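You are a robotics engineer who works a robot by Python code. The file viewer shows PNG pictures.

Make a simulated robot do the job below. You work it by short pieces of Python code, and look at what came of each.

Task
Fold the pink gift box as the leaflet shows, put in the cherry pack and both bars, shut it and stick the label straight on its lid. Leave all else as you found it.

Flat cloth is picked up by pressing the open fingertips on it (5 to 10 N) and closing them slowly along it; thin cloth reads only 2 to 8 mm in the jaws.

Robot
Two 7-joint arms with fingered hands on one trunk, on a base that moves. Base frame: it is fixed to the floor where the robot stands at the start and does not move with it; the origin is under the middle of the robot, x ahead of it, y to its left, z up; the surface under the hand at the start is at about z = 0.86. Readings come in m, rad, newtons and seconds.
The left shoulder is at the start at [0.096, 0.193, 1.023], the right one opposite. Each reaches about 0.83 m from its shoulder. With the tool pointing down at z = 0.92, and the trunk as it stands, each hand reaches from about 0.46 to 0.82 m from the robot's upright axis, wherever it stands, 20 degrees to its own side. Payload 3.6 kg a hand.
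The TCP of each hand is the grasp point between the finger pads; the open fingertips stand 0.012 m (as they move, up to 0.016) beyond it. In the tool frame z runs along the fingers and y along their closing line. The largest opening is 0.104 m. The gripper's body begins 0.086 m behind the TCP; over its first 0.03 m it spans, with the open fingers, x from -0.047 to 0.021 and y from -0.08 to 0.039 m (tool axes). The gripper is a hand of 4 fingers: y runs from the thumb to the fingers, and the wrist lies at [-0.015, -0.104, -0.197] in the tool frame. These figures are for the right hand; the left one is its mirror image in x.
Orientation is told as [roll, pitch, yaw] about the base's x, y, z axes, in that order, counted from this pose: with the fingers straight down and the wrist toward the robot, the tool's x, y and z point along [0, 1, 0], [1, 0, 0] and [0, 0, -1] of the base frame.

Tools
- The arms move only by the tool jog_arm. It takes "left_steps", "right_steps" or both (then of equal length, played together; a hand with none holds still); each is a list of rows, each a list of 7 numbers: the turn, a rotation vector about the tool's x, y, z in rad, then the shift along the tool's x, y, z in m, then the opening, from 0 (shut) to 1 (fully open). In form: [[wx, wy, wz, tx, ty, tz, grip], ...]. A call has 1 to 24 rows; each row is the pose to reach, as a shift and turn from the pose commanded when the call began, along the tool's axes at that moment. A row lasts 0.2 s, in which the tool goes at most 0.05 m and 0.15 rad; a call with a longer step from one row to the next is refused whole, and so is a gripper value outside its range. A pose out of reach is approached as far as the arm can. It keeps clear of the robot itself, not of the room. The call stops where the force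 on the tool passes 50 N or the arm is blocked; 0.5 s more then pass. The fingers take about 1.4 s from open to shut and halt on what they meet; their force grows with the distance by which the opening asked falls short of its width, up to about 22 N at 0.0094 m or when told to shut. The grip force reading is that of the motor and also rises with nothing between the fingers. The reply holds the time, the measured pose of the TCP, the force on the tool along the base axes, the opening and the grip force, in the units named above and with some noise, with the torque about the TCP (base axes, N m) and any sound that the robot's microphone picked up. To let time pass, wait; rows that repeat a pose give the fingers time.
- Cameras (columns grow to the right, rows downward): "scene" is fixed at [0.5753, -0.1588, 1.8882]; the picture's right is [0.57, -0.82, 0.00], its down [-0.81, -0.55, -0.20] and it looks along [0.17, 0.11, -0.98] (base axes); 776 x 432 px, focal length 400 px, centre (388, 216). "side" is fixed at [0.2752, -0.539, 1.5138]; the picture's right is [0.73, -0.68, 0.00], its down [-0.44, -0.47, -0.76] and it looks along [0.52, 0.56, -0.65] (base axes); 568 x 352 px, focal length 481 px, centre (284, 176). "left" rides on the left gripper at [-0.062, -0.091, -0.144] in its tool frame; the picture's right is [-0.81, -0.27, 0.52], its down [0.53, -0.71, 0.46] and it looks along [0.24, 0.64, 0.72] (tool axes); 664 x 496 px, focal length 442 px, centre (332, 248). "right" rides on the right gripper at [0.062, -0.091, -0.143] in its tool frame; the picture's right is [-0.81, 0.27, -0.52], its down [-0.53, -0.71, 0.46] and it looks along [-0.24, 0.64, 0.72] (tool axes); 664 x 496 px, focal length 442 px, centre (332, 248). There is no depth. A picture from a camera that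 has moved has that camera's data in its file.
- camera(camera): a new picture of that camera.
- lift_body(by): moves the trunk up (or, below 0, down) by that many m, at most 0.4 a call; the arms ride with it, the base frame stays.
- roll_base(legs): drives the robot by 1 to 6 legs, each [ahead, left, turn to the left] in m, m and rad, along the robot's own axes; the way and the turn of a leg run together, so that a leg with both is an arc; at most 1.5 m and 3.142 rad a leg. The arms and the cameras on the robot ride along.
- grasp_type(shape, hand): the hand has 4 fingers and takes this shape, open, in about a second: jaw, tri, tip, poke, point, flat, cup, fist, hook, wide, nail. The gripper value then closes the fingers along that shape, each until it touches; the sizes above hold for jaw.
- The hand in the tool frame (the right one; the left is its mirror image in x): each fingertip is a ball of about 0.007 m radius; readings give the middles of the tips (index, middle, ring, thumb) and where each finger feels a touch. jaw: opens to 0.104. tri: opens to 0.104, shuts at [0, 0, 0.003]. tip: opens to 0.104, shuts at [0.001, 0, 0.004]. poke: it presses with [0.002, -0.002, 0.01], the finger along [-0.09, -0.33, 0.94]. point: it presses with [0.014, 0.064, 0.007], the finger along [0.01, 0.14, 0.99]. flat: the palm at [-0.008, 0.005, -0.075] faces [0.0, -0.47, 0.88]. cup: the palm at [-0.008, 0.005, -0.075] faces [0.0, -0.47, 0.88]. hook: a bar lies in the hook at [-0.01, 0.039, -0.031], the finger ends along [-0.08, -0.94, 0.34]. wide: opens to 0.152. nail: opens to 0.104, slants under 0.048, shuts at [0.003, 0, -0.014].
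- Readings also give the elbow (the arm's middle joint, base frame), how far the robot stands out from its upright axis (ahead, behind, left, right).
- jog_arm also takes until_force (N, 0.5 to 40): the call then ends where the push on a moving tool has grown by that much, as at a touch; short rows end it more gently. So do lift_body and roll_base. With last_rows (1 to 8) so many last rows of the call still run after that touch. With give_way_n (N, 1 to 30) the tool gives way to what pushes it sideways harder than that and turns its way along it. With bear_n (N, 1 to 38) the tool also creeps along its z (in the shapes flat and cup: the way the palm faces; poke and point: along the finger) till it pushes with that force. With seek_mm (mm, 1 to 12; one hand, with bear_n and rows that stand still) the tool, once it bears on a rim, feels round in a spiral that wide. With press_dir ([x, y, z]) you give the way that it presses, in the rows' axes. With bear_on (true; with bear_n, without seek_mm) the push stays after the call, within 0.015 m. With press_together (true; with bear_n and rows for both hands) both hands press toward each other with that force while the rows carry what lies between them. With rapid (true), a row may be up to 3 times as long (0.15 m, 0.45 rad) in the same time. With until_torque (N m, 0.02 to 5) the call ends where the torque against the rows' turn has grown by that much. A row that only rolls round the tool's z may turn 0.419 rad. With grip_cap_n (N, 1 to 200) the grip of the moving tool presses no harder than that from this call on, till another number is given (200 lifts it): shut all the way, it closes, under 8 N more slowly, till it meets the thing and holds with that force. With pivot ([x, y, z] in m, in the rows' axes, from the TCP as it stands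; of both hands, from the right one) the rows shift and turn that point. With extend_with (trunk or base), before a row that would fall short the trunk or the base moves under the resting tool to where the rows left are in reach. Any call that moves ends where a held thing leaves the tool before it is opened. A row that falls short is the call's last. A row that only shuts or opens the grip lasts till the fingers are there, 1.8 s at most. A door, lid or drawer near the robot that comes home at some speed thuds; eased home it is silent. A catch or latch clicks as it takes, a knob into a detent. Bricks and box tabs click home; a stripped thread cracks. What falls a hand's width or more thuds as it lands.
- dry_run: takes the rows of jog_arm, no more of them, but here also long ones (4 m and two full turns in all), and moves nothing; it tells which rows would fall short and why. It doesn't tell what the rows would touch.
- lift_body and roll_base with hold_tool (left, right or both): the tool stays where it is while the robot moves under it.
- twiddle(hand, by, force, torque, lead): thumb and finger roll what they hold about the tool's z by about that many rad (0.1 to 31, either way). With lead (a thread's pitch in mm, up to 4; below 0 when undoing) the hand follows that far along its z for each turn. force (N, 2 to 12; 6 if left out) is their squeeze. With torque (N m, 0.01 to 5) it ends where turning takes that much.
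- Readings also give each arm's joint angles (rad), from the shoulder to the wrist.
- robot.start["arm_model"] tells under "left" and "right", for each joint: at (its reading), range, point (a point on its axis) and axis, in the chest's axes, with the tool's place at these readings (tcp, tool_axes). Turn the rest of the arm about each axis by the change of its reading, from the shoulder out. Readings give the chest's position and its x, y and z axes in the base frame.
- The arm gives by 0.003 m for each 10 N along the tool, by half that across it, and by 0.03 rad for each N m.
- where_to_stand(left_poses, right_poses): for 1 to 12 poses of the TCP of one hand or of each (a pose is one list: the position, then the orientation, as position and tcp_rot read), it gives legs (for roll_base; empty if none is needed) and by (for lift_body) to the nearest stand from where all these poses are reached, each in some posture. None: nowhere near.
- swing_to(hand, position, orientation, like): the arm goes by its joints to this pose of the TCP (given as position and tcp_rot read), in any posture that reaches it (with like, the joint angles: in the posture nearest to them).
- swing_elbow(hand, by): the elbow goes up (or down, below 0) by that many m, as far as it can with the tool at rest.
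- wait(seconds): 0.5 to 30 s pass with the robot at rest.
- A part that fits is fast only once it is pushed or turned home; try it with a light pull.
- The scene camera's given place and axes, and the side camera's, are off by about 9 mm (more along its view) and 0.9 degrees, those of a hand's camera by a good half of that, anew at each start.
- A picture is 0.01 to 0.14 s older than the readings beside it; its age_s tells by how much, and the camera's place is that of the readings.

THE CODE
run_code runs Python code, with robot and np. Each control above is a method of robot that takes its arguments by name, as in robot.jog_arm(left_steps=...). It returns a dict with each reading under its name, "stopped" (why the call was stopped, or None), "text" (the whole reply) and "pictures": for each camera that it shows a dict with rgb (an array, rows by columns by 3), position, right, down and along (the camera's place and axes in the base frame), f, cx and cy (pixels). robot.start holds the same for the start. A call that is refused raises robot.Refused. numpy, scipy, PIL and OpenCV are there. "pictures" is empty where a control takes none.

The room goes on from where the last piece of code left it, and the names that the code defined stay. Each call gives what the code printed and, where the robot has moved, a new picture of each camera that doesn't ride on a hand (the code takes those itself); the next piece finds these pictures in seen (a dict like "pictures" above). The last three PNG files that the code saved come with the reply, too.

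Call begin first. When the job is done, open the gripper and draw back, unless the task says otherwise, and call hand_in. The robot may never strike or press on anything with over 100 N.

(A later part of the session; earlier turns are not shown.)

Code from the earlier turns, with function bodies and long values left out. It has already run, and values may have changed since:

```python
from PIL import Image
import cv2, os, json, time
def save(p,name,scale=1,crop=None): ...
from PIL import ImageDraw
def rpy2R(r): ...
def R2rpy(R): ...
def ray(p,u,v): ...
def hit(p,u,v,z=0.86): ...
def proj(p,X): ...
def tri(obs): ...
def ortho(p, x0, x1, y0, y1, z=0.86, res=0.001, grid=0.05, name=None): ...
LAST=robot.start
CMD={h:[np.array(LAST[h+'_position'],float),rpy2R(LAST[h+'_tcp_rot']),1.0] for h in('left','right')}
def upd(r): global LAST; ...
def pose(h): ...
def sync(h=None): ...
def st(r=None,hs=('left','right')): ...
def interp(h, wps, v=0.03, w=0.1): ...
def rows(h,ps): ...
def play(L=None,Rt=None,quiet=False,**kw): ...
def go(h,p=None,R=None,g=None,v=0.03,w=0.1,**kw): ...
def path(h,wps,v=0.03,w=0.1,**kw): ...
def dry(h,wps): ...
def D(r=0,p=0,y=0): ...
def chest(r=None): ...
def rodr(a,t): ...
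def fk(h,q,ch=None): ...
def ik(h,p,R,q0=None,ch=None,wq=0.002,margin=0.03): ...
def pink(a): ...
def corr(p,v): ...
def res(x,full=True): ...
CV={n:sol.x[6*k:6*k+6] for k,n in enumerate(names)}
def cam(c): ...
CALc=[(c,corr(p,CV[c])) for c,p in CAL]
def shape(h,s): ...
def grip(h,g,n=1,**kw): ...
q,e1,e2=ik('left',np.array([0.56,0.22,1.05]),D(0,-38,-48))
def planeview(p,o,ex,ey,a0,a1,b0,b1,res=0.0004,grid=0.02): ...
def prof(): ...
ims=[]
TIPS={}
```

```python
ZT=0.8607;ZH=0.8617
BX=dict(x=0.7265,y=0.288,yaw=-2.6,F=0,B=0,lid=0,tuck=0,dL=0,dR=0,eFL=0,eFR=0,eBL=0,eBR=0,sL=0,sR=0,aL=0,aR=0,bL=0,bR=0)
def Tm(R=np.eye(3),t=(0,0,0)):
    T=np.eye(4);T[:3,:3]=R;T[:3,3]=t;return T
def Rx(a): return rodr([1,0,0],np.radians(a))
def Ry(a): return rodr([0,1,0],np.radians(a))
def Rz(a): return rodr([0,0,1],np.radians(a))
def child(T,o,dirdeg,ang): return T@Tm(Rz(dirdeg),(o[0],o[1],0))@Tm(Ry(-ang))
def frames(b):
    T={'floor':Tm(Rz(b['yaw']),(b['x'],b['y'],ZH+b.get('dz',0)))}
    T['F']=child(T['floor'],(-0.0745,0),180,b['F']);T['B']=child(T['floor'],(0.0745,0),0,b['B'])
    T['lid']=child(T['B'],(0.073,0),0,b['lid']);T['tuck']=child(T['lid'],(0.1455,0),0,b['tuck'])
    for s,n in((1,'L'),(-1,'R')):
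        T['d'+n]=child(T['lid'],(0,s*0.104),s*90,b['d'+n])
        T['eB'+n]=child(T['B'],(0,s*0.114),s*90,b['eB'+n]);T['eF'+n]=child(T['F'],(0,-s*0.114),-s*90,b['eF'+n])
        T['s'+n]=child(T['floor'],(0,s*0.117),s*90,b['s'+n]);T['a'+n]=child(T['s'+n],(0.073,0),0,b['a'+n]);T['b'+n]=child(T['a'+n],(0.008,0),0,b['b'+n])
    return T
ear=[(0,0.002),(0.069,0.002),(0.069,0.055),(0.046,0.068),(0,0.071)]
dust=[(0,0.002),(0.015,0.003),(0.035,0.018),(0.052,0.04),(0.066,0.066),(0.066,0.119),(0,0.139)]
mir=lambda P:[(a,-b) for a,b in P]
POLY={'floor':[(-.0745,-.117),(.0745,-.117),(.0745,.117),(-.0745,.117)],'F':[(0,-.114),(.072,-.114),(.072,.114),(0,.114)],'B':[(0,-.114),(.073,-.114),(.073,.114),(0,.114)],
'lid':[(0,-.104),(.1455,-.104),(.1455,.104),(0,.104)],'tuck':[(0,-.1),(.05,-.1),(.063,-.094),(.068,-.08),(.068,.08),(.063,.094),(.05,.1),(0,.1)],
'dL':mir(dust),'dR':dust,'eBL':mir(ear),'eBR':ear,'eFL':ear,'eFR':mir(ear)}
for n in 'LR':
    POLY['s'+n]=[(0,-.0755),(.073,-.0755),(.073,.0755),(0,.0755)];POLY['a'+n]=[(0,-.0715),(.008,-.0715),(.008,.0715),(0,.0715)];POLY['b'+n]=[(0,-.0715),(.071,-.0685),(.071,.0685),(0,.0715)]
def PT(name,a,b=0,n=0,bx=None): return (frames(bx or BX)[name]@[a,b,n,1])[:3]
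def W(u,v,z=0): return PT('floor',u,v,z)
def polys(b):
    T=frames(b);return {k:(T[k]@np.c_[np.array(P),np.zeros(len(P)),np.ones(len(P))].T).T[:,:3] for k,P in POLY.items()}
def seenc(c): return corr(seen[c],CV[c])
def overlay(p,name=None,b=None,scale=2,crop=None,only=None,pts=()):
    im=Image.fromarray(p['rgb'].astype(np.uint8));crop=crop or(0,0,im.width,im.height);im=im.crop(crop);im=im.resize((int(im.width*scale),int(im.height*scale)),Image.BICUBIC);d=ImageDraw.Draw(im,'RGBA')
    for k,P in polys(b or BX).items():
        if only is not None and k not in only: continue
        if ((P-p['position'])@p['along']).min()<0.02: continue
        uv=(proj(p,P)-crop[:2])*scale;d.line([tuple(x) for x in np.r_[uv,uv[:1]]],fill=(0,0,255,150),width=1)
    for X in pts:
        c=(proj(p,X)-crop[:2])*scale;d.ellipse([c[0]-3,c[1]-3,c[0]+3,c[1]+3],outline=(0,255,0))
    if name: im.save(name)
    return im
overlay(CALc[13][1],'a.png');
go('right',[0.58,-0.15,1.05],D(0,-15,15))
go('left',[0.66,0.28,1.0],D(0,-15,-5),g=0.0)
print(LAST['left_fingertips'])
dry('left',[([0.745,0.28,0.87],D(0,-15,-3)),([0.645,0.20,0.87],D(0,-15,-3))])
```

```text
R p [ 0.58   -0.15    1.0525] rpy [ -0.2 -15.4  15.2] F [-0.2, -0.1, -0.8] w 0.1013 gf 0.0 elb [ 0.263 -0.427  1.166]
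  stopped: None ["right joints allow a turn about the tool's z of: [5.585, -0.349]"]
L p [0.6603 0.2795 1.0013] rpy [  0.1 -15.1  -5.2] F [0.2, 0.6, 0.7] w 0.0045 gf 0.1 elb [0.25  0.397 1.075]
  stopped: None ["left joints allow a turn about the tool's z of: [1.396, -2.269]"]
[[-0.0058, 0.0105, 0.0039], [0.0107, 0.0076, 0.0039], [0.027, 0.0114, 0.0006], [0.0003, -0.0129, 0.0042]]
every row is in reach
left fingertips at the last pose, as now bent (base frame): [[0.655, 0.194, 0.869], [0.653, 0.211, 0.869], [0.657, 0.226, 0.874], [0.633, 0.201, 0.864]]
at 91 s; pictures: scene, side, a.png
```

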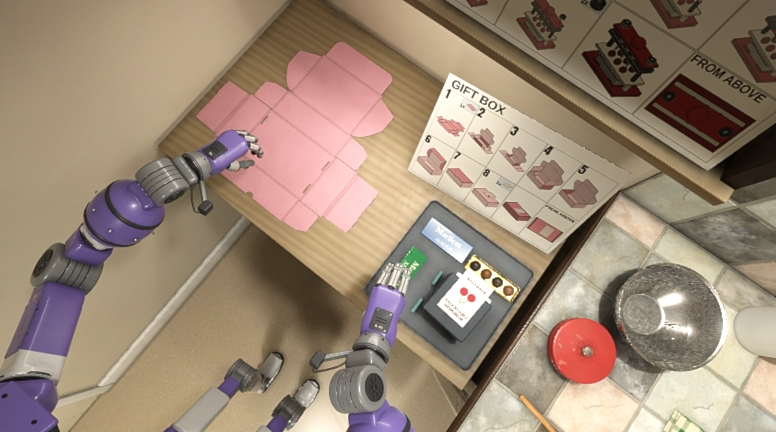

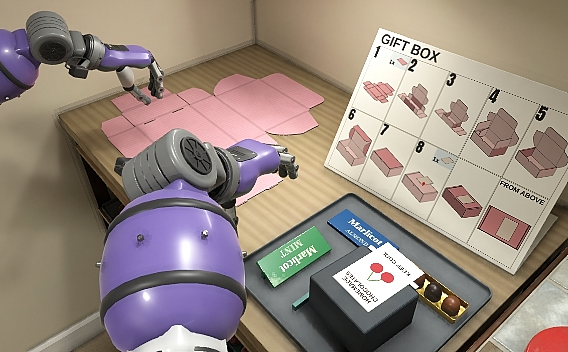

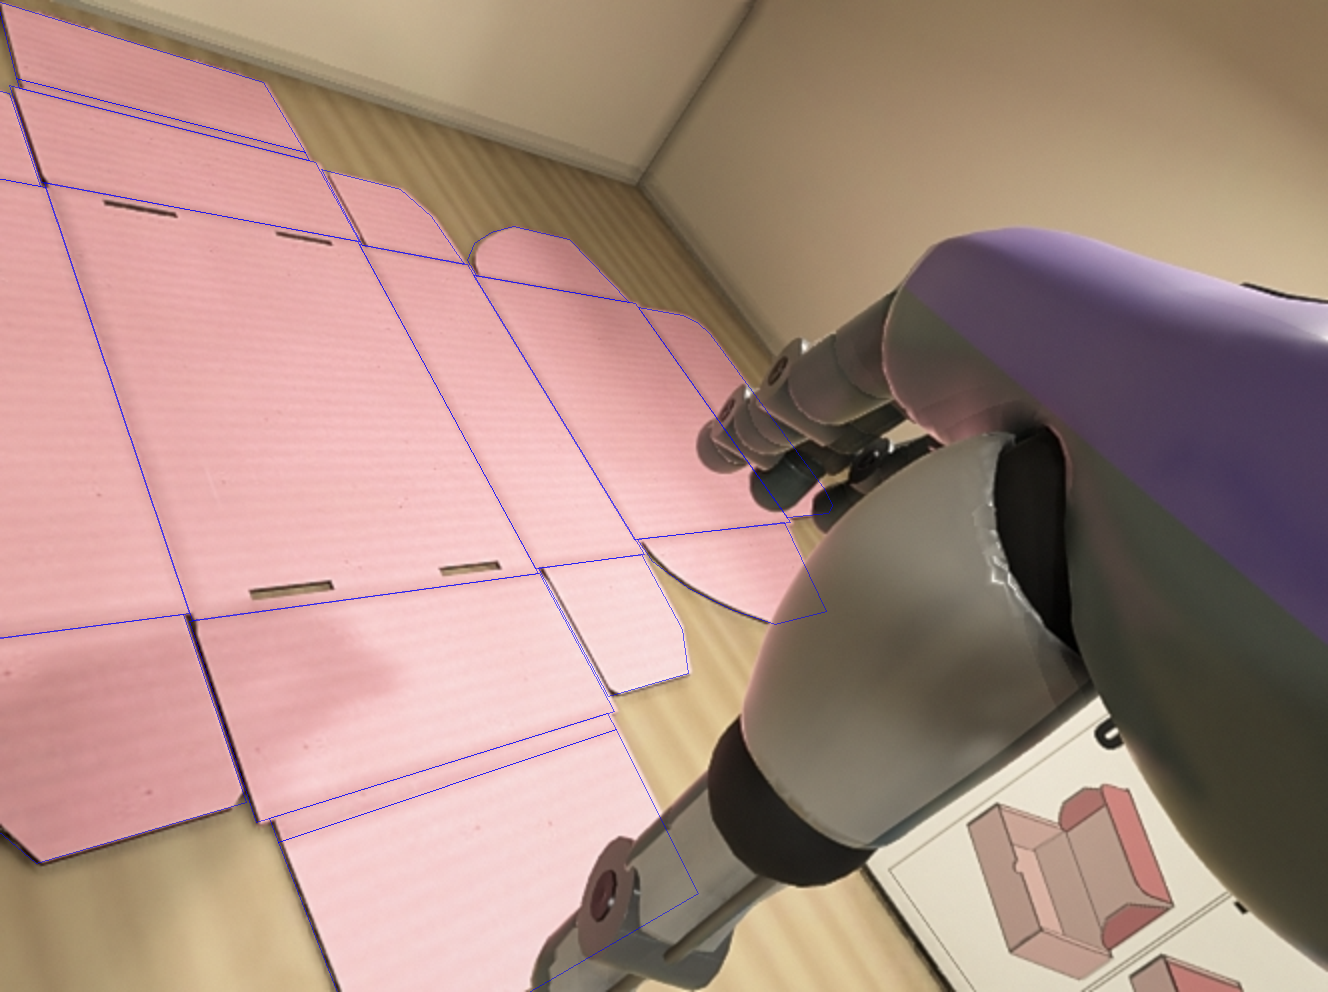

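```python
def tips(h):
    p,R=pose(h);return p+np.array(LAST[h+'_fingertips'])@R.T
def wait(s=0.5):
    r=upd(robot.wait(seconds=s));return r
go('left',[0.755,0.285,0.90],D(0,-2,-3),g=0.5)
r=go('left',[0.755,0.285,0.865],v=0.004,until_force=4)
print(tips('left'));print(r['text'])
```

```text
L p [0.7508 0.2834 0.9017] rpy [-0.1 -2.5 -3. ] F [0.4, -0.2, -0.8] w 0.0504 gf 0.1 elb [0.357 0.256 1.149]
  stopped: None ['left hand out of reach, approached as far as the arm can: row 5 (row 5: the arm is stretched; short by 0.005 m and 0.0 rad)', "left joints allow a turn about the tool's z of: [0.0, 0.0]"]
!! off by [-0.0052 -0.0018  0.03  ]
L p [0.7498 0.2832 0.895 ] rpy [ 0.2 -2.2 -3.1] F [0.2, 0.1, -0.5] w 0.0504 gf 0.0 elb [0.359 0.255 1.145]
  stopped: None ['left hand out of reach, approached as far as the arm can: row 3 (row 3: the arm is stretched; short by 0.004 m and 0.0 rad)', "left joints allow a turn about the tool's z of: [0.0, 0.0]"]
[[0.7815 0.2753 0.8922]
 [0.7831 0.293  0.8929]
 [0.7849 0.3091 0.8954]
 [0.7161 0.2846 0.8909]]
t: 93.8
left_position: [0.7498, 0.2832, 0.895]
left_tcp_rot: [0.003, -0.039, -0.054]
left_contact_force: [0.2, 0.1, -0.5]
left_torque: [0.03, 0.0, 0.01]
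left_grip_width: 0.0504
left_grip_force: 0.0
left_shape: jaw
left_fingertips: [[-0.0062, 0.0319, 0.004], [0.0116, 0.0326, 0.0034], [0.0278, 0.0336, 0.001], [-0.0004, -0.0339, 0.0028]]
left_joint angles: [1.688, 0.26, -0.703, 0.239, 0.883, -0.778, -0.22]
left_elbow: [0.3593, 0.2549, 1.1449]
left hand out of reach, approached as far as the arm can: row 3 (row 3: the arm is stretched; short by 0.004 m and 0.0 rad)
right_position: [0.5802, -0.1504, 1.0516]
right_tcp_rot: [-0.003, -0.267, 0.268]
right_contact_force: [0.1, -0.3, 1.0]
right_torque: [0.01, 0.02, 0.03]
right_grip_width: 0.1013
right_grip_force: 0.1
right_shape: jaw
right_fingertips: [[0.0061, 0.0585, 0.0028], [-0.0112, 0.0596, 0.0037], [-0.028, 0.0599, -0.0003], [-0.0002, -0.0588, 0.0033]]
right_joint angles: [1.714, 0.939, -1.223, 1.984, -2.321, 1.086, -2.292]
right_elbow: [0.2584, -0.4297, 1.1665]
left joints allow a turn about the tool's z of: [0.0, 0.0]
trunk travel left (down, up): [-0.444, 0.092]
robot x, y, heading: [0.0011, -0.0014, 0.006]
stands out: [0.815, 0.26, 0.365, 0.5]
chest position: [0.0411, 0.0001, 1.2219]
chest axes: [[0.9138, 0.0, -0.4062], [0.0, 1.0, 0.0], [0.4062, 0.0, 0.9138]]
at 94 s; pictures: scene, side
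```

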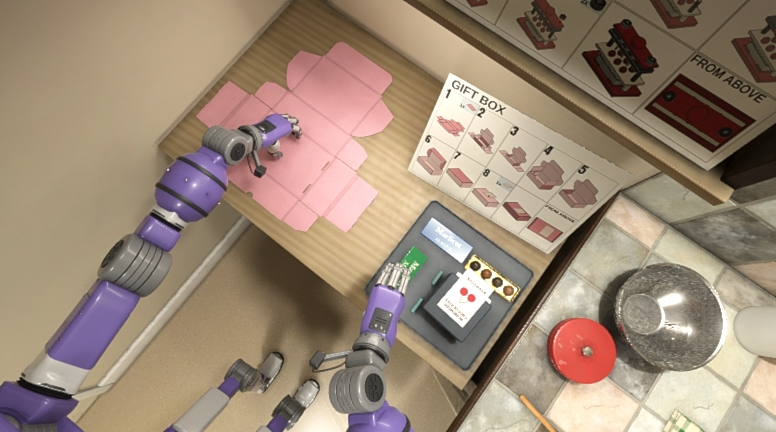

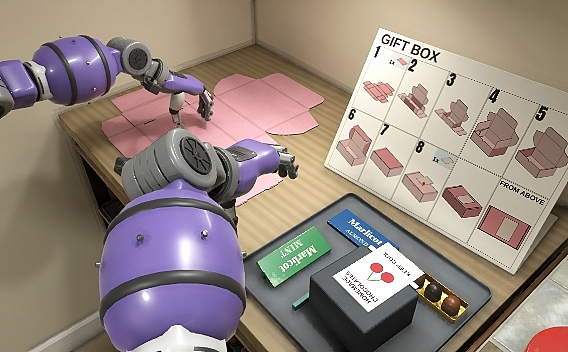

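```python
go('left',[0.58,0.20,1.0],D(0,-10,-12))
go('right',[0.50,-0.25,1.08],D(0,-15,5))
r=upd(robot.roll_base(legs=[[0.10,0,0.2]]));sync();st();print(r['robot x, y, heading'],chest())
go('left',[0.755,0.285,0.90],D(0,-2,-3),g=0.5)
r=go('left',[0.755,0.285,0.865],v=0.004,until_force=4)
print(tips('left'));print(r['text'])
```

```text
L p [0.5808 0.2001 0.9996] rpy [  0. -10. -12.] F [0.0, 0.2, -0.2] w 0.05 gf 0.1 elb [0.236 0.412 1.08 ]
  stopped: None ["left joints allow a turn about the tool's z of: [3.142, -2.443]"]
R p [ 0.5001 -0.2504  1.0824] rpy [ -0.2 -15.1   5.2] F [0.4, -0.1, 0.5] w 0.1013 gf 0.0 elb [ 0.156 -0.49   1.197]
  stopped: None ["right joints allow a turn about the tool's z of: [5.585, -0.524]"]
L p [0.6284 0.3234 0.9993] rpy [ 0.1 -9.9 -0.6] F [-0.3, 0.0, 0.4] w 0.05 gf 0.1 elb [0.249 0.464 1.077]
R p [ 0.6414 -0.1335  1.0819] rpy [ -0.2 -14.8  16.7] F [0.1, 0.0, -0.7] w 0.1013 gf 0.1 elb [ 0.352 -0.435  1.198]
[0.1008, 0.0116, 0.2] (array([0.1395, 0.0198, 1.2217]), array([[ 0.8957, -0.2002,  0.3972],
       [ 0.1829,  0.9798,  0.0812],
       [-0.4054, -0.0001,  0.9141]]))
L p [0.7546 0.2835 0.9006] rpy [-0.1 -1.7 -2.9] F [-0.1, -0.1, -0.2] w 0.05 gf 0.0 elb [0.359 0.352 1.073]
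  stopped: None ["left joints allow a turn about the tool's z of: [0.698, -1.396]"]
L p [0.7545 0.2825 0.8769] rpy [ 0.  -1.8 -2.9] F [-0.1, -0.3, 0.8] w 0.0505 gf 0.0 elb [0.359 0.347 1.067]
  stopped: stopped in row 9 (left hand): the force on the tool changed by as much as was asked; the commanded pose now lies on the row's line, as far along as the tool got ['left_touch: [-, -, -, [-0.0036, -0.0385, 0.011]]', "left joints allow a turn about the tool's z of: [0.698, -1.222]", "stopped in row 9 (left hand): the force on the tool changed by as much as was asked; the commanded pose now lies on the row's line, as far along as the tool got"]
[[0.7862 0.2747 0.8739]
 [0.7877 0.2925 0.8745]
 [0.7895 0.3086 0.877 ]
 [0.7207 0.2838 0.873 ]]
t: 102.9
left_position: [0.7545, 0.2825, 0.8769]
left_tcp_rot: [0.0, -0.032, -0.05]
left_contact_force: [-0.1, -0.3, 0.8]
left_torque: [0.01, 0.01, 0.02]
left_grip_width: 0.0505
left_grip_force: 0.0
left_shape: jaw
left_fingertips: [[-0.0062, 0.0319, 0.004], [0.0116, 0.0326, 0.0034], [0.0278, 0.0336, 0.001], [-0.0004, -0.0339, 0.0028]]
left_touch: [-, -, -, [-0.0036, -0.0385, 0.011]]
left_joint angles: [1.407, 0.347, -0.841, 1.012, 0.716, -0.984, 0.209]
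left_elbow: [0.3589, 0.3473, 1.067]
right_position: [0.6409, -0.1352, 1.083]
right_tcp_rot: [-0.003, -0.262, 0.293]
right_contact_force: [0.4, -0.1, 0.4]
right_torque: [-0.03, 0.02, -0.04]
right_grip_width: 0.1013
right_grip_force: 0.1
right_shape: jaw
right_fingertips: [[0.0061, 0.0585, 0.0028], [-0.0112, 0.0596, 0.0037], [-0.028, 0.0599, -0.0003], [-0.0002, -0.0588, 0.0033]]
right_joint angles: [1.696, 1.328, -1.131, 2.276, -2.229, 1.145, -2.197]
right_elbow: [0.3537, -0.4357, 1.1983]
left joints allow a turn about the tool's z of: [0.698, -1.222]
trunk travel left (down, up): [-0.445, 0.091]
robot x, y, heading: [0.1012, 0.0116, 0.202]
stands out: [0.764, 0.26, 0.356, 0.559]
chest position: [0.1399, 0.019, 1.2226]
chest axes: [[0.896, 0.1833, -0.4045], [-0.2005, 0.9797, 0.0], [0.3963, 0.0811, 0.9146]]
stopped in row 9 (left hand): the force on the tool changed by as much as was asked; the commanded pose now lies on the row's line, as far along as the tool got
at 103 s; pictures: scene, side
```

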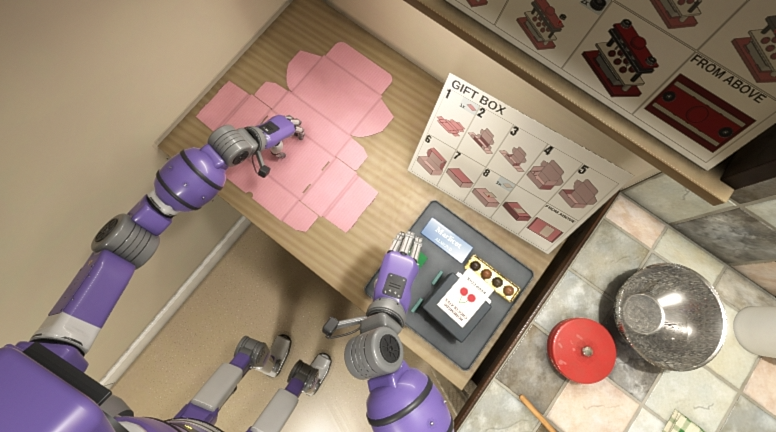

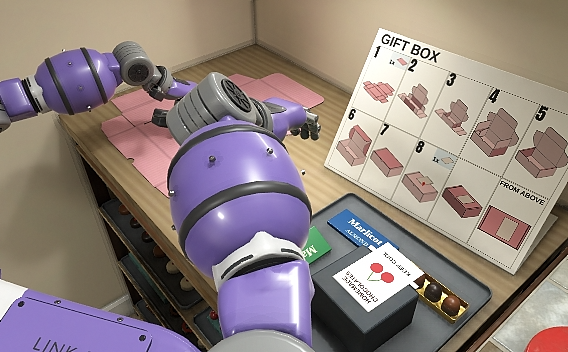

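```python
r=go('left',None,D(0,0,-3),bear_n=6)
r=grip('left',0.5,3,bear_n=6)
p=CMD['left'][0]
r=go('left',p+[-0.082,-0.073,0],v=0.008,bear_n=6)
print(tips('left'))
```

```text
L p [0.7555 0.2831 0.8744] rpy [-0.1 -0.5 -2.8] F [0.5, 0.7, 2.8] w 0.0511 gf 0.0 elb [0.363 0.344 1.069]
  stopped: None ['left_touch: [[-0.0095, 0.0353, 0.012], [0.009, 0.0322, 0.0121], -, -]', "left joints allow a turn about the tool's z of: [0.524, -1.222]"]
L p [0.7556 0.2829 0.8745] rpy [-0.2 -0.3 -3. ] F [0.6, 0.1, 6.0] w 0.0522 gf 0.1 elb [0.362 0.344 1.07 ]
  stopped: None ['left_mean force: [0.85, -0.17, 5.19]', 'left_touch: [[-0.0099, 0.0361, 0.012], [0.0079, 0.0324, 0.0122], -, [-0.0033, -0.0388, 0.0131]]', 'right_mean force: [0.1, 0.11, 0.19]', "left joints allow a turn about the tool's z of: [0.524, -1.222]"]
L p [0.6728 0.211  0.8739] rpy [-0.1 -0.3 -3. ] F [1.5, 1.0, 5.3] w 0.0518 gf 0.1 elb [0.315 0.364 1.025]
  stopped: None ['left_touch: [-, [0.0106, 0.0325, 0.0115], -, [-0.0034, -0.0381, 0.0118]]', "left joints allow a turn about the tool's z of: [1.571, -1.92]"]
[[0.7042 0.2032 0.8712]
 [0.706  0.2209 0.8707]
 [0.7078 0.237  0.873 ]
 [0.6394 0.213  0.87  ]]
at 108 s; pictures: scene, side
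```

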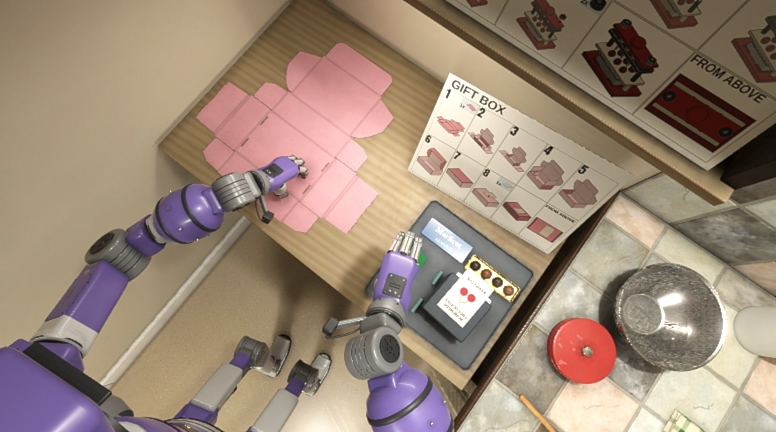

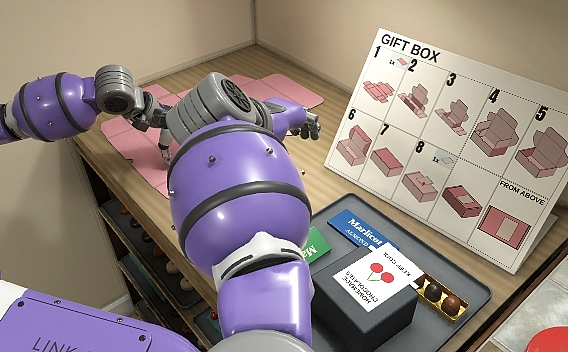

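```python
def tcp_for(h,X,R,t): return np.array(X,float)-R@np.array(t,float)
go('left',CMD['left'][0]+[0,0,0.06],quiet=True)
shape('left','flat');T=np.array(LAST['left_fingertips']);print(T)
R=D(0,-20,-3)
go('left',tcp_for('left',[0.79,0.288,0.895],R,T[1]),R)
r=go('left',tcp_for('left',[0.79,0.288,0.862],R,T[1]),v=0.004,until_force=3)
print(tips('left'))
r=grip('left',1,4,bear_n=5)
print(tips('left'))
```

```text
[[-0.0108  0.0935 -0.0219]
 [ 0.0104  0.1032 -0.0164]
 [ 0.032   0.0915 -0.0178]
 [-0.0464  0.0516 -0.0453]]
L p [0.6999 0.2834 0.8386] rpy [  0.2 -19.8  -3.2] F [-0.4, 0.1, 0.1] w 0.0003 gf 0.0 elb [0.258 0.389 0.998]
  stopped: None ["left joints allow a turn about the tool's z of: [0.349, -2.443]"]
L p [0.6984 0.2815 0.8129] rpy [  0.1 -20.4  -3.1] F [-0.1, 0.0, 1.6] w 0.0003 gf 0.1 elb [0.253 0.381 0.988]
  stopped: stopped in row 9 (left hand): the force on the tool changed by as much as was asked; the commanded pose now lies on the row's line, as far along as the tool got ['left_touch: [[-0.0121, 0.094, -0.0186], [0.0108, 0.1047, -0.0146], -, -]', "left joints allow a turn about the tool's z of: [0.349, -2.269]", "stopped in row 9 (left hand): the force on the tool changed by as much as was asked; the commanded pose now lies on the row's line, as far along as the tool got"]
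[[0.78   0.2656 0.8704]
 [0.7921 0.2877 0.8694]
 [0.7832 0.3096 0.8695]
 [0.7321 0.2397 0.8764]]
L p [0.6984 0.2813 0.8106] rpy [  0.  -20.6  -3.1] F [-0.2, 0.4, 3.4] w 0.0003 gf 0.2 elb [0.253 0.378 0.989]
  stopped: None ['left_mean force: [0.24, 0.3, 3.33]', 'left_touch: [[-0.0125, 0.0955, -0.0195], [0.0101, 0.1051, -0.0163], [0.0329, 0.0962, -0.0191], -]', 'right_mean force: [-0.03, -0.09, 0.08]', "left joints allow a turn about the tool's z of: [0.349, -2.269]"]
[[0.7798 0.2655 0.8684]
 [0.7913 0.2875 0.8685]
 [0.7823 0.3103 0.8683]
 [0.7329 0.2391 0.8749]]
at 115 s; pictures: scene, side
```

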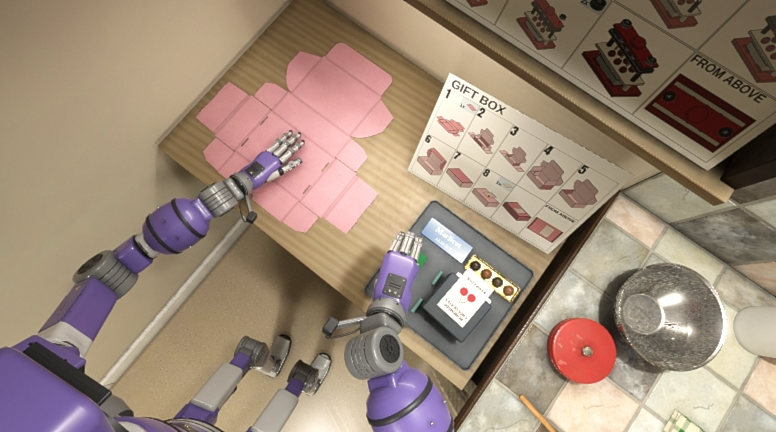

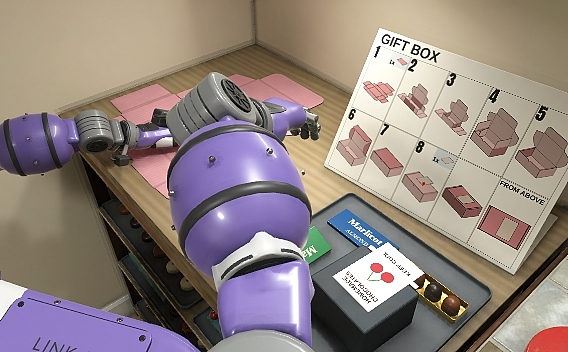

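```python
p=CMD['left'][0]
r=go('left',p+[-0.082,-0.073,0],v=0.008,bear_n=5)
print(tips('left'))
```

```text
L p [0.6157 0.2089 0.813 ] rpy [ -0.1 -20.7  -2.9] F [1.5, 0.6, 3.3] w 0.0961 gf 0.1 elb [0.191 0.362 0.951]
  stopped: None ['left_touch: [[-0.012, 0.0947, -0.0193], [0.0106, 0.1049, -0.0151], -, -]', "left joints allow a turn about the tool's z of: [0.873, -1.745]"]
[[0.6962 0.193  0.8706]
 [0.7093 0.2157 0.8698]
 [0.7001 0.2384 0.8697]
 [0.6502 0.1668 0.8774]]
at 118 s; pictures: scene, side
```

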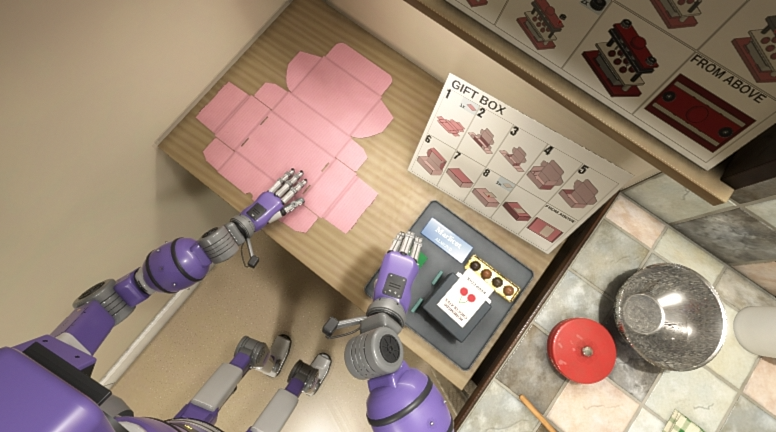

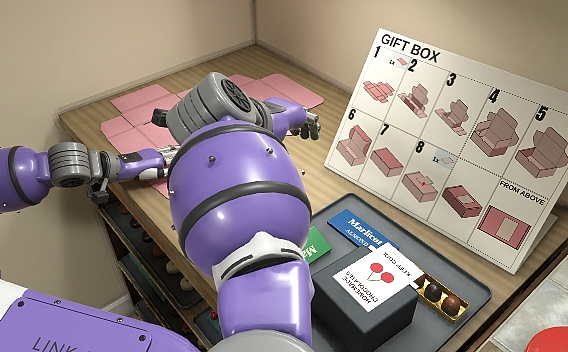

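```python
def st(r=None,hs=('left','right')):
    r=r or LAST
    for h in hs:
        print(h[0].upper(),'p',np.array(r[h+'_position']),'rpy',np.degrees(r[h+'_tcp_rot']).round(1),'F',r[h+'_contact_force'],'w',r[h+'_grip_width'],'gf',r[h+'_grip_force'],'elb',np.array(r[h+'_elbow']).round(2))
    ex=[l for l in r['text'].split('\n') if not any(l.startswith(k) for k in('t:','left_position','right_position','left_tcp','right_tcp','left_contact','right_contact','left_torque','right_torque','left_grip','right_grip','left_shape','right_shape','left_fingertips:','right_fingertips:','left_joint','right_joint','left_elbow','right_elbow','trunk travel','robot x','stands out','chest','left joints allow','right joints allow'))]
    if ex: print('   ',[e[:170] for e in ex])
def pinkmask(p):
    a=p['rgb'].astype(np.float32);s=a.sum(-1)+30
    return np.clip(((a[...,2]-a[...,1])/s*3+0.17)/0.16,0,1)*np.clip(((a[...,0]-a[...,1])/s*3-0.03)/0.06,0,1)*np.clip(((a[...,0]-a[...,2])/s*3+0.05)/0.06,0,1)
def fitflat(p,keys=None,b=None,show=None):
    # fit x,y,yaw from the outline of the listed flat panels
    b=dict(b or BX);m=cv2.GaussianBlur(pinkmask(p),(0,0),1.0)
    b0=dict(b,x=0,y=0,yaw=0);Ps=polys(b0);img=np.zeros((1400,1400),np.uint8)
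    for k,P in Ps.items():
        if abs(P[:,2]-ZH).max()<1e-3: cv2.fillPoly(img,[np.int32(np.round(P[:,:2]*1000+700))],255)
    img=cv2.morphologyEx(img,cv2.MORPH_CLOSE,np.ones((5,5),np.uint8))
    k=np.ones((7,7),np.uint8);ins=np.argwhere((img>0)&(cv2.erode(img,k)==0))[::7,::-1]/1000-0.7;out=np.argwhere((img==0)&(cv2.dilate(img,k)>0))[::7,::-1]/1000-0.7
    if keys is not None:
        sel=np.zeros_like(img)
        for kk in keys: cv2.fillPoly(sel,[np.int32(np.round(Ps[kk][:,:2]*1000+700))],255)
        sel=cv2.dilate(sel,np.ones((9,9),np.uint8));f=lambda A:A[sel[np.int32(np.round(A[:,1]*1000+700)),np.int32(np.round(A[:,0]*1000+700))]>0];ins,out=f(ins),f(out)
    from scipy.ndimage import map_coordinates
    from scipy.optimize import minimize
    def val(x,mm):
        def s(A):
            P=np.c_[A,np.zeros(len(A))]@Rz(x[2]).T+[x[0]/1000,x[1]/1000,0.8627];uv=proj(p,P)-0.5
            return map_coordinates(mm,[uv[:,1],uv[:,0]],order=1).mean()
        return s(out)-s(ins)
    x=np.array([b['x']*1000,b['y']*1000,b['yaw']])
    for sg in(6,2.5,0.5):
        mm=cv2.GaussianBlur(m,(0,0),sg);x=minimize(val,x,args=(mm,),method='Nelder-Mead',options=dict(initial_simplex=np.r_[[x],x+np.diag([sg*2,sg*2,sg/2])],xatol=0.05,fatol=1e-5)).x
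    return dict(x=round(x[0]/1000,4),y=round(x[1]/1000,4),yaw=round(x[2],2))
print(fitflat(CALc[0][1]),fitflat(seenc('scene')))
r=grip('left',1,6,bear_n=12)
p=CMD['left'][0]
r=go('left',p+[-0.03,-0.0,0],v=0.004,bear_n=12)
print(fitflat(cam('scene')))
```

```text
{'x': np.float64(0.7276), 'y': np.float64(0.2871), 'yaw': np.float64(-2.67)} {'x': np.float64(0.7254), 'y': np.float64(0.2859), 'yaw': np.float64(-2.69)}
L p [0.6162 0.2084 0.808 ] rpy [ -0.2 -21.7  -2.9] F [2.0, 0.2, 9.3] w 0.0961 gf 0.0 elb [0.19 0.36 0.95]
    ['left_mean force: [1.79, 1.25, 7.54]', 'left_touch: [[-0.0123, 0.0949, -0.022], [0.0111, 0.1059, -0.0171], [0.0329, 0.0972, -0.0212], -]', 'right_mean force: [0.05, 0.18, 0.07]']
L p [0.5874 0.2091 0.8098] rpy [  0.2 -22.2  -3.4] F [3.6, -0.1, 11.1] w 0.0961 gf 0.0 elb [0.16 0.36 0.94]
    ['left_touch: [[-0.0115, 0.0936, -0.0203], [0.0104, 0.1039, -0.0151], [0.0327, 0.0951, -0.019], -]']
{'x': np.float64(0.714), 'y': np.float64(0.2854), 'yaw': np.float64(-3.59)}
at 122 s; pictures: scene, side
```

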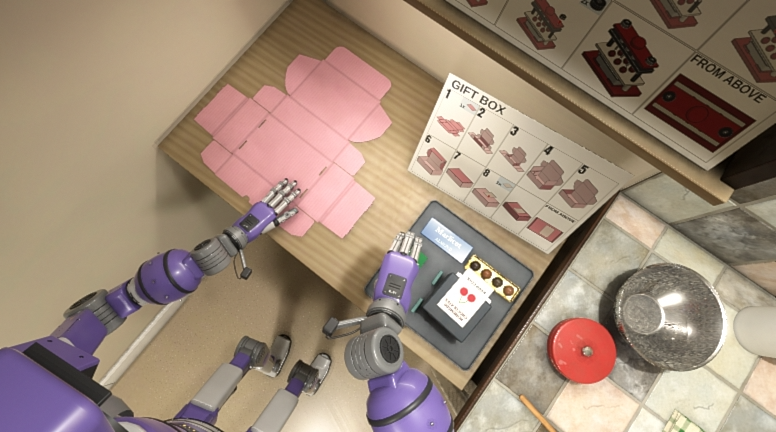

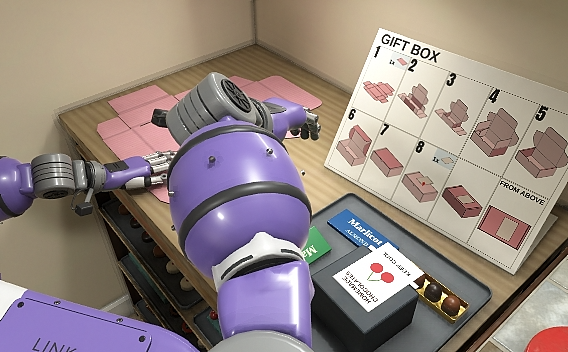

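```python
go('left',CMD['left'][0]+[0,0,0.08],quiet=True)
go('left',[0.58,0.33,0.96],D(0,-8,-3.6))
shape('left','nail');grip('left',0.42,3,quiet=True);print(LAST['left_fingertips'])
BX.update(fitflat(cam('scene')));print(BX)
BX['x']-=0.001;BX['y']+=0.001
overlay(cam('left'),'a.png')
X=W(-0.1465+0.016,0.05,0.03);print(X)
dry('left',[(X,D(0,-2.5,BX['yaw'])),(X-[0,0,0.035],None)])
```

```text
L p [0.5843 0.3302 0.9519] rpy [-0.1 -5.8 -3.3] F [0.5, -0.5, 0.8] w 0.0 gf 0.1 elb [0.21 0.46 1.04]
[[-0.0014, 0.029, -0.0139], [0.0084, -0.0047, -0.0466], [0.0255, -0.0071, -0.056], [-0.0009, -0.0303, -0.0154]]
{'x': np.float64(0.7133), 'y': np.float64(0.2853), 'yaw': np.float64(-3.58), 'F': 0, 'B': 0, 'lid': 0, 'tuck': 0, 'dL': 0, 'dR': 0, 'eFL': 0, 'eFR': 0, 'eBL': 0, 'eBR': 0, 'sL': 0, 'sR': 0, 'aL': 0, 'aR': 0, 'bL': 0, 'bR': 0}
[0.5852 0.3444 0.8917]
every row is in reach
left fingertips at the last pose, as now bent (base frame): [[0.612, 0.342, 0.863], [0.579, 0.354, 0.896], [0.577, 0.37, 0.904], [0.553, 0.345, 0.863]]
at 127 s; pictures: scene, side, a.png
```

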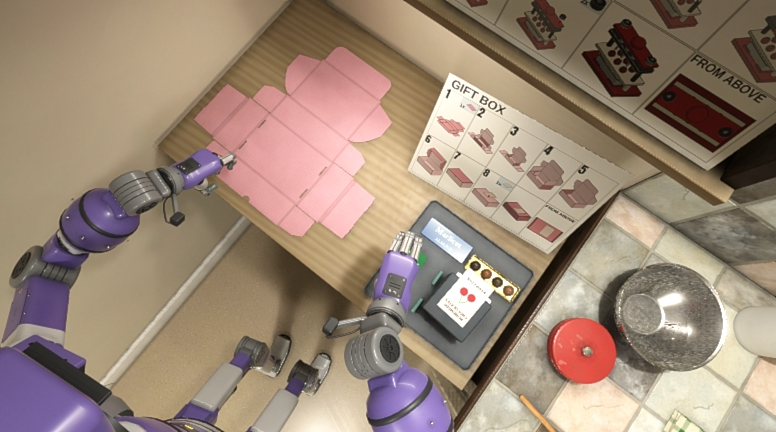

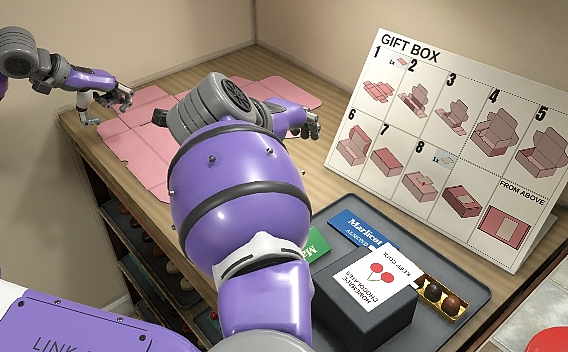

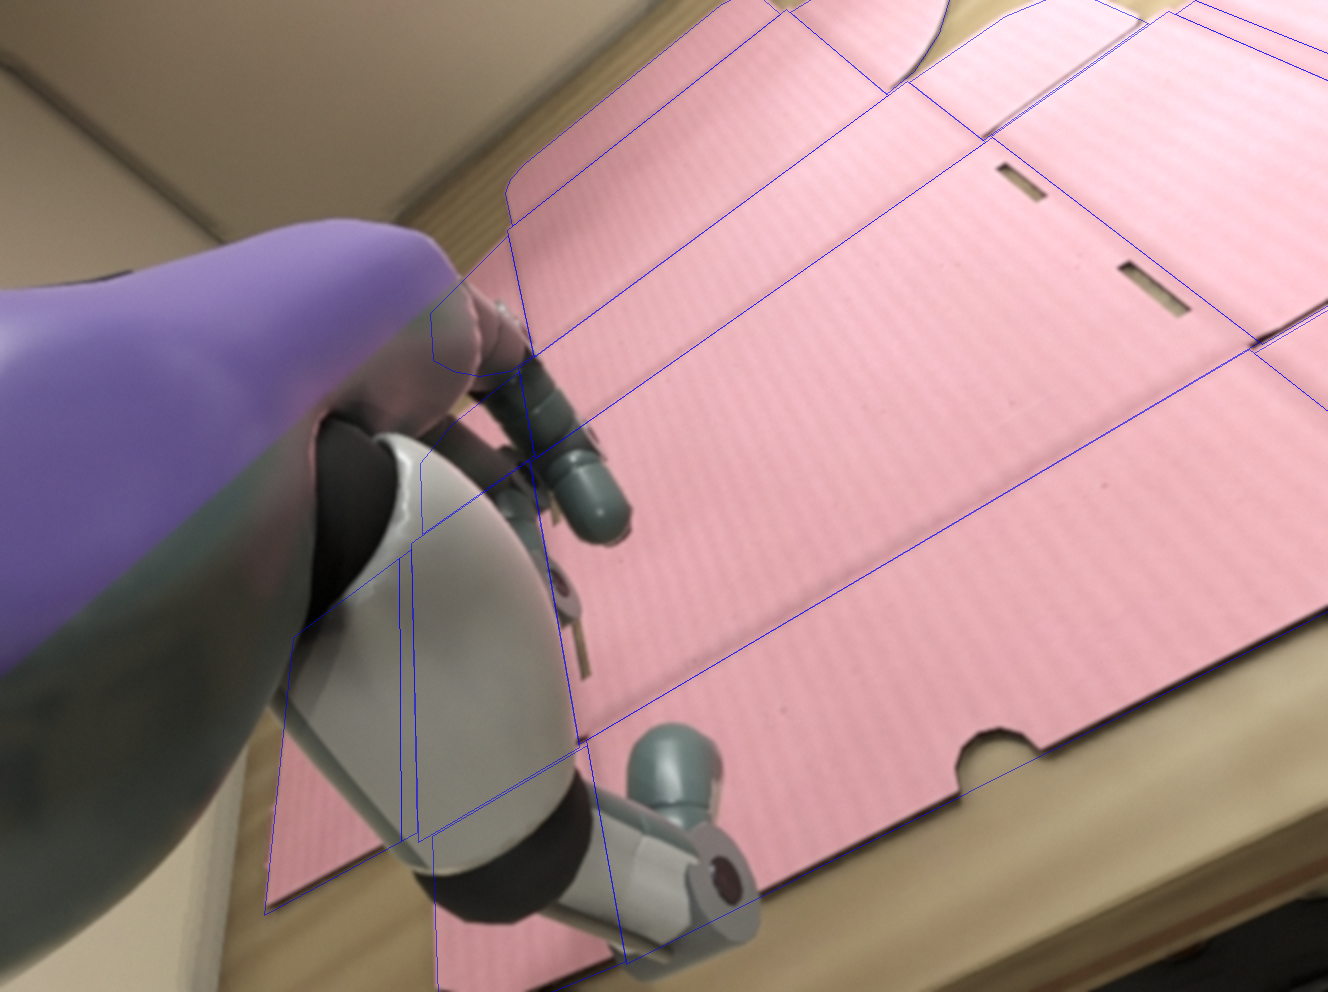

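```python
def fix(h=None):
    wait(0.5);sync(h)
fix()
go('left',X,D(0,-2.5,BX['yaw']))
r=go('left',X-[0,0,0.04],v=0.003,until_force=2.5)
r=grip('left',0.42,4,bear_n=3)
print(tips('left'),LAST['left_fingertips'])
save(cam('left'),'a.png',3,(180,180,500,496))
```

```text
L p [0.5824 0.3453 0.8918] rpy [-0.2 -2.3 -3.7] F [0.2, -0.4, -0.2] w 0.0431 gf 0.1 elb [0.2  0.45 1.03]
L p [0.5836 0.3426 0.8562] rpy [-0.1 -2.5 -3.6] F [0.5, -0.5, 0.4] w 0.0435 gf 0.1 elb [0.19 0.44 1.02]
    ['left_touch: [[-0.0042, 0.0252, -0.0065], -, -, -]', "stopped in row 14 (left hand): the force on the tool changed by as much as was asked; the commanded pose now lies on the row's line, as far along as the tool got"]
L p [0.5837 0.3425 0.8562] rpy [-0.1 -2.6 -3.6] F [-0.8, 0.1, 3.4] w 0.0432 gf 0.3 elb [0.19 0.44 1.02]
    ['left_mean force: [-0.21, -0.49, 2.67]', 'left_touch: [[-0.0054, 0.0262, -0.0062], -, -, -]', 'right_mean force: [0.14, -0.21, -0.1]']
[[0.6119 0.3394 0.8714]
 [0.5774 0.3514 0.9025]
 [0.5757 0.3687 0.9118]
 [0.5527 0.3436 0.8702]] [[-0.0014, 0.029, -0.0139], [0.0084, -0.0047, -0.0466], [0.0255, -0.0071, -0.056], [-0.0009, -0.0303, -0.0154]]
at 133 s; pictures: scene, side, a.png
```

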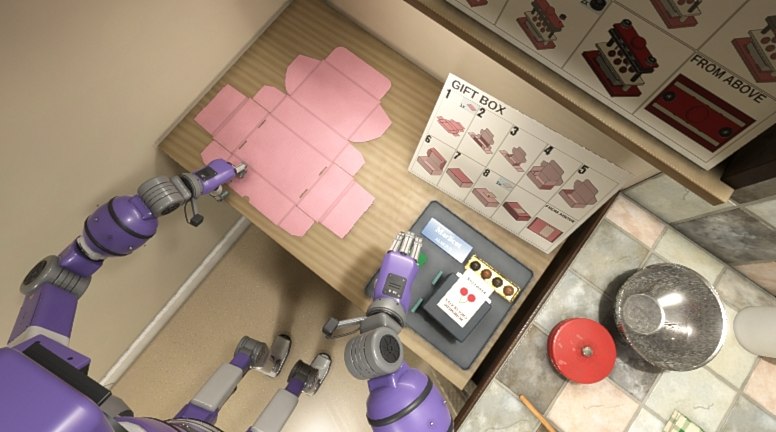

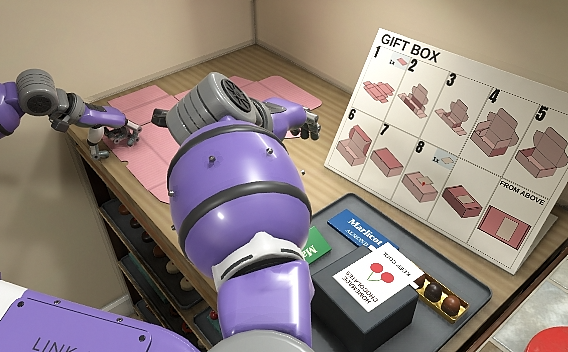

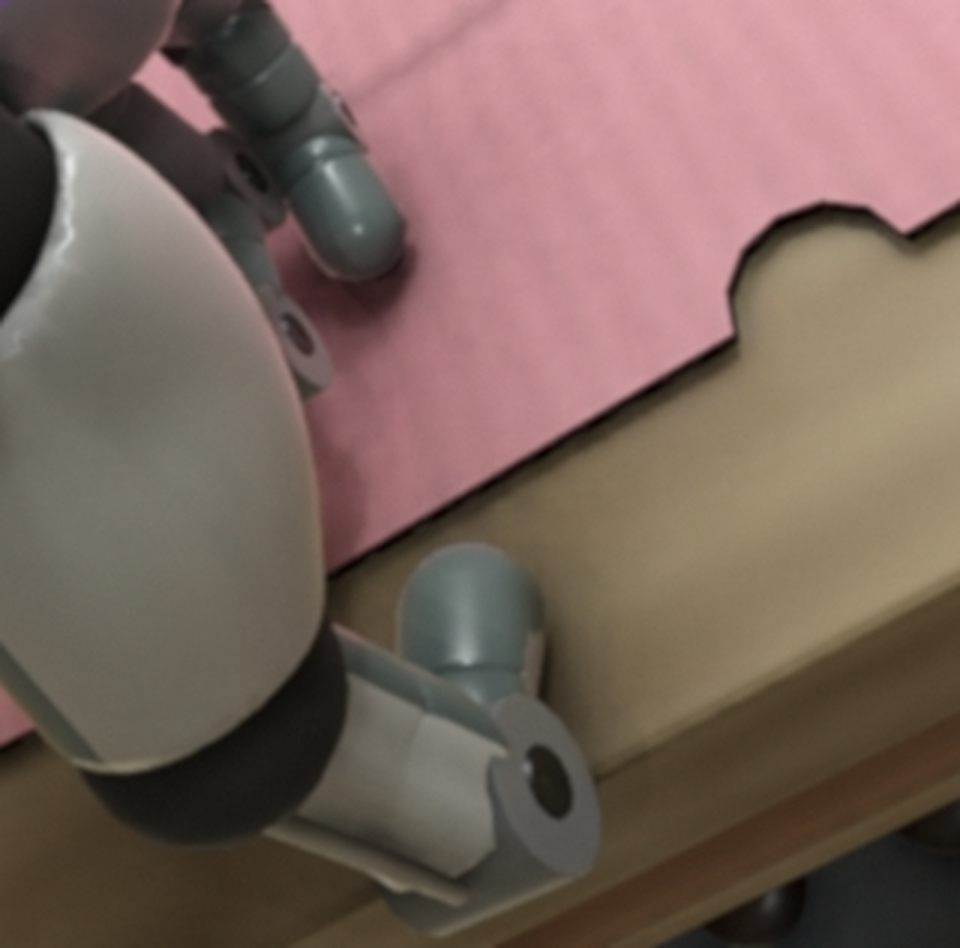

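```python
r=go('left',None,D(0,-4.5,BX['yaw']),bear_n=4)
r=grip('left',0.42,4,bear_n=4)
ims=[]
for g in (0.3,0.2,0.1):
    r=grip('left',g,2,bear_n=4,grip_cap_n=6);print(LAST['left_fingertips'])
    ims.append(cv2.resize(cam('left')['rgb'][180:,180:500],None,fx=2,fy=2,interpolation=cv2.INTER_CUBIC))
save(np.hstack(ims),'a.png')
print(fitflat(cam('scene')))
```

```text
L p [0.5832 0.3433 0.8553] rpy [ 0.  -4.6 -3.5] F [-0.1, -0.4, 3.9] w 0.0436 gf 0.1 elb [0.19 0.44 1.02]
    ['left_touch: [[-0.0041, 0.0265, -0.0048], -, -, [0.0031, -0.0327, -0.0066]]']
L p [0.5832 0.3438 0.8551] rpy [ 0.  -4.4 -3.5] F [0.1, 1.5, 4.7] w 0.0437 gf 0.1 elb [0.19 0.44 1.02]
    ['left_mean force: [-0.27, 0.81, 3.55]', 'left_touch: [-, -, -, [0.0035, -0.0322, -0.0065]]', 'right_mean force: [-0.1, -0.28, 0.03]']
L p [0.5835 0.3439 0.8546] rpy [ 0.  -4.6 -3.6] F [-1.2, -0.5, 4.8] w 0.0316 gf 0.0 elb [0.19 0.44 1.02]
    ['left_mean force: [0.09, -0.39, 2.61]', 'left_touch: [[-0.0062, 0.0176, -0.0077], -, -, [0.0018, -0.0241, -0.008]]', 'right_mean force: [0.18, 0.2, -0.33]']
[[-0.0023, 0.0217, -0.0148], [0.0084, -0.0047, -0.0466], [0.0249, -0.0068, -0.0561], [-0.0015, -0.022, -0.0158]]
L p [0.5838 0.3445 0.8527] rpy [-0.1 -4.6 -3.6] F [-0.6, 1.2, 4.0] w 0.0188 gf 0.0 elb [0.19 0.44 1.02]
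    ['left_mean force: [-0.9, 0.61, 4.79]', 'left_touch: [[-0.0073, 0.0096, -0.0096], -, -, [0.0, -0.0177, -0.0084]]', 'right_mean force: [0.0, -0.11, -0.09]']
[[-0.0022, 0.0153, -0.0154], [0.0085, -0.004, -0.0495], [0.0251, -0.0068, -0.0577], [-0.0026, -0.0155, -0.0164]]
L p [0.5835 0.3445 0.8525] rpy [-0.1 -4.6 -3.5] F [-1.8, 0.0, 3.0] w 0.0124 gf 5.5 elb [0.19 0.44 1.01]
    ['left_mean force: [-1.49, 0.01, 2.81]', 'left_touch: [[-0.0061, 0.0122, -0.0091], -, -, [0.0015, -0.0069, -0.0084]]', 'right_mean force: [0.18, -0.3, -0.04]']
[[-0.0053, 0.0108, -0.0161], [0.0081, -0.0037, -0.0542], [0.0246, -0.0065, -0.0619], [-0.0026, -0.0124, -0.0166]]
{'x': np.float64(0.7169), 'y': np.float64(0.2848), 'yaw': np.float64(-4.0)}
at 140 s; pictures: scene, side, a.png
```

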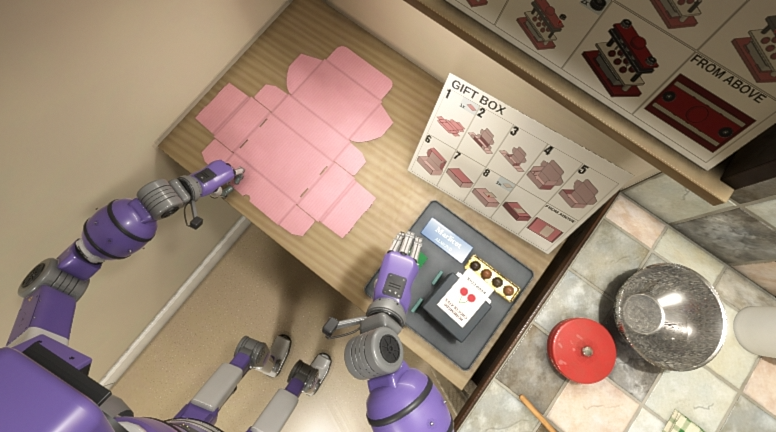

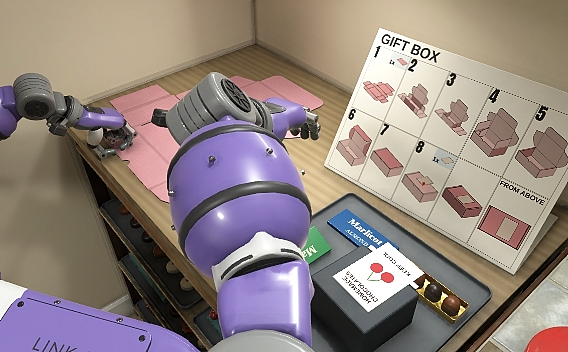

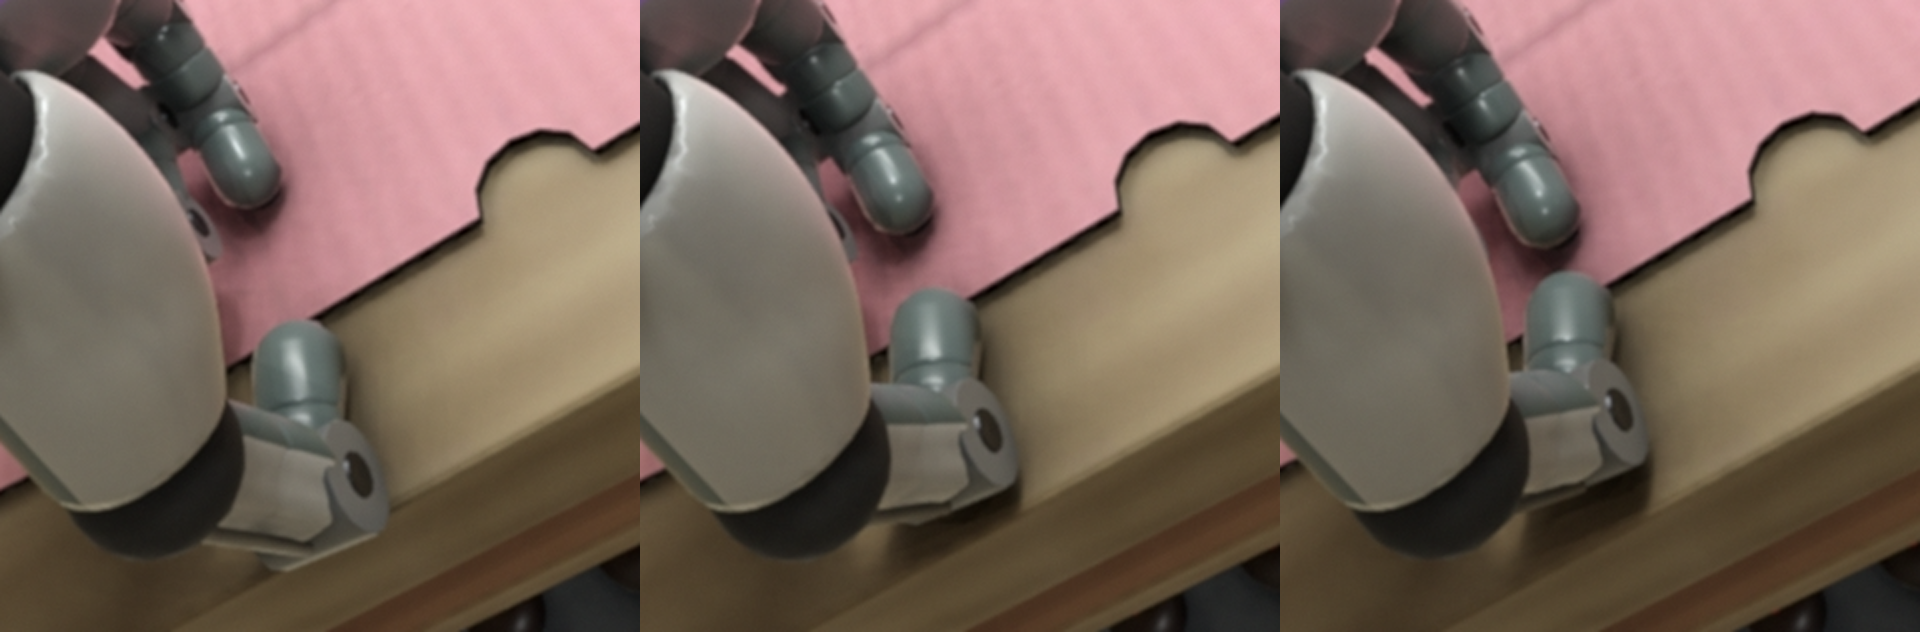

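```python
ims=[]
for k in range(3):
    r=go('left',CMD['left'][0]+[0.0005*k,0,0.005],v=0.003)
    ims.append(cv2.resize(cam('left')['rgb'][180:,180:500],None,fx=2,fy=2,interpolation=cv2.INTER_CUBIC))
save(np.hstack(ims),'a.png')
```

```text
L p [0.5834 0.3438 0.8546] rpy [-0.1 -4.5 -3.6] F [-0.5, -0.3, 0.7] w 0.0108 gf 0.0 elb [0.19 0.44 1.01]
    ['stopped in row 2 (left hand): the held thing left the tool; the commanded pose is now the measured one']
L p [0.5837 0.343  0.8612] rpy [-0.1 -4.5 -3.6] F [0.4, 0.9, -0.1] w 0.0109 gf 0.0 elb [0.19 0.44 1.02]
L p [0.5836 0.3431 0.8651] rpy [-0.1 -4.5 -3.6] F [-0.7, 0.3, 0.0] w 0.0109 gf 0.0 elb [0.19 0.44 1.02]
at 143 s; pictures: scene, side, a.png
```

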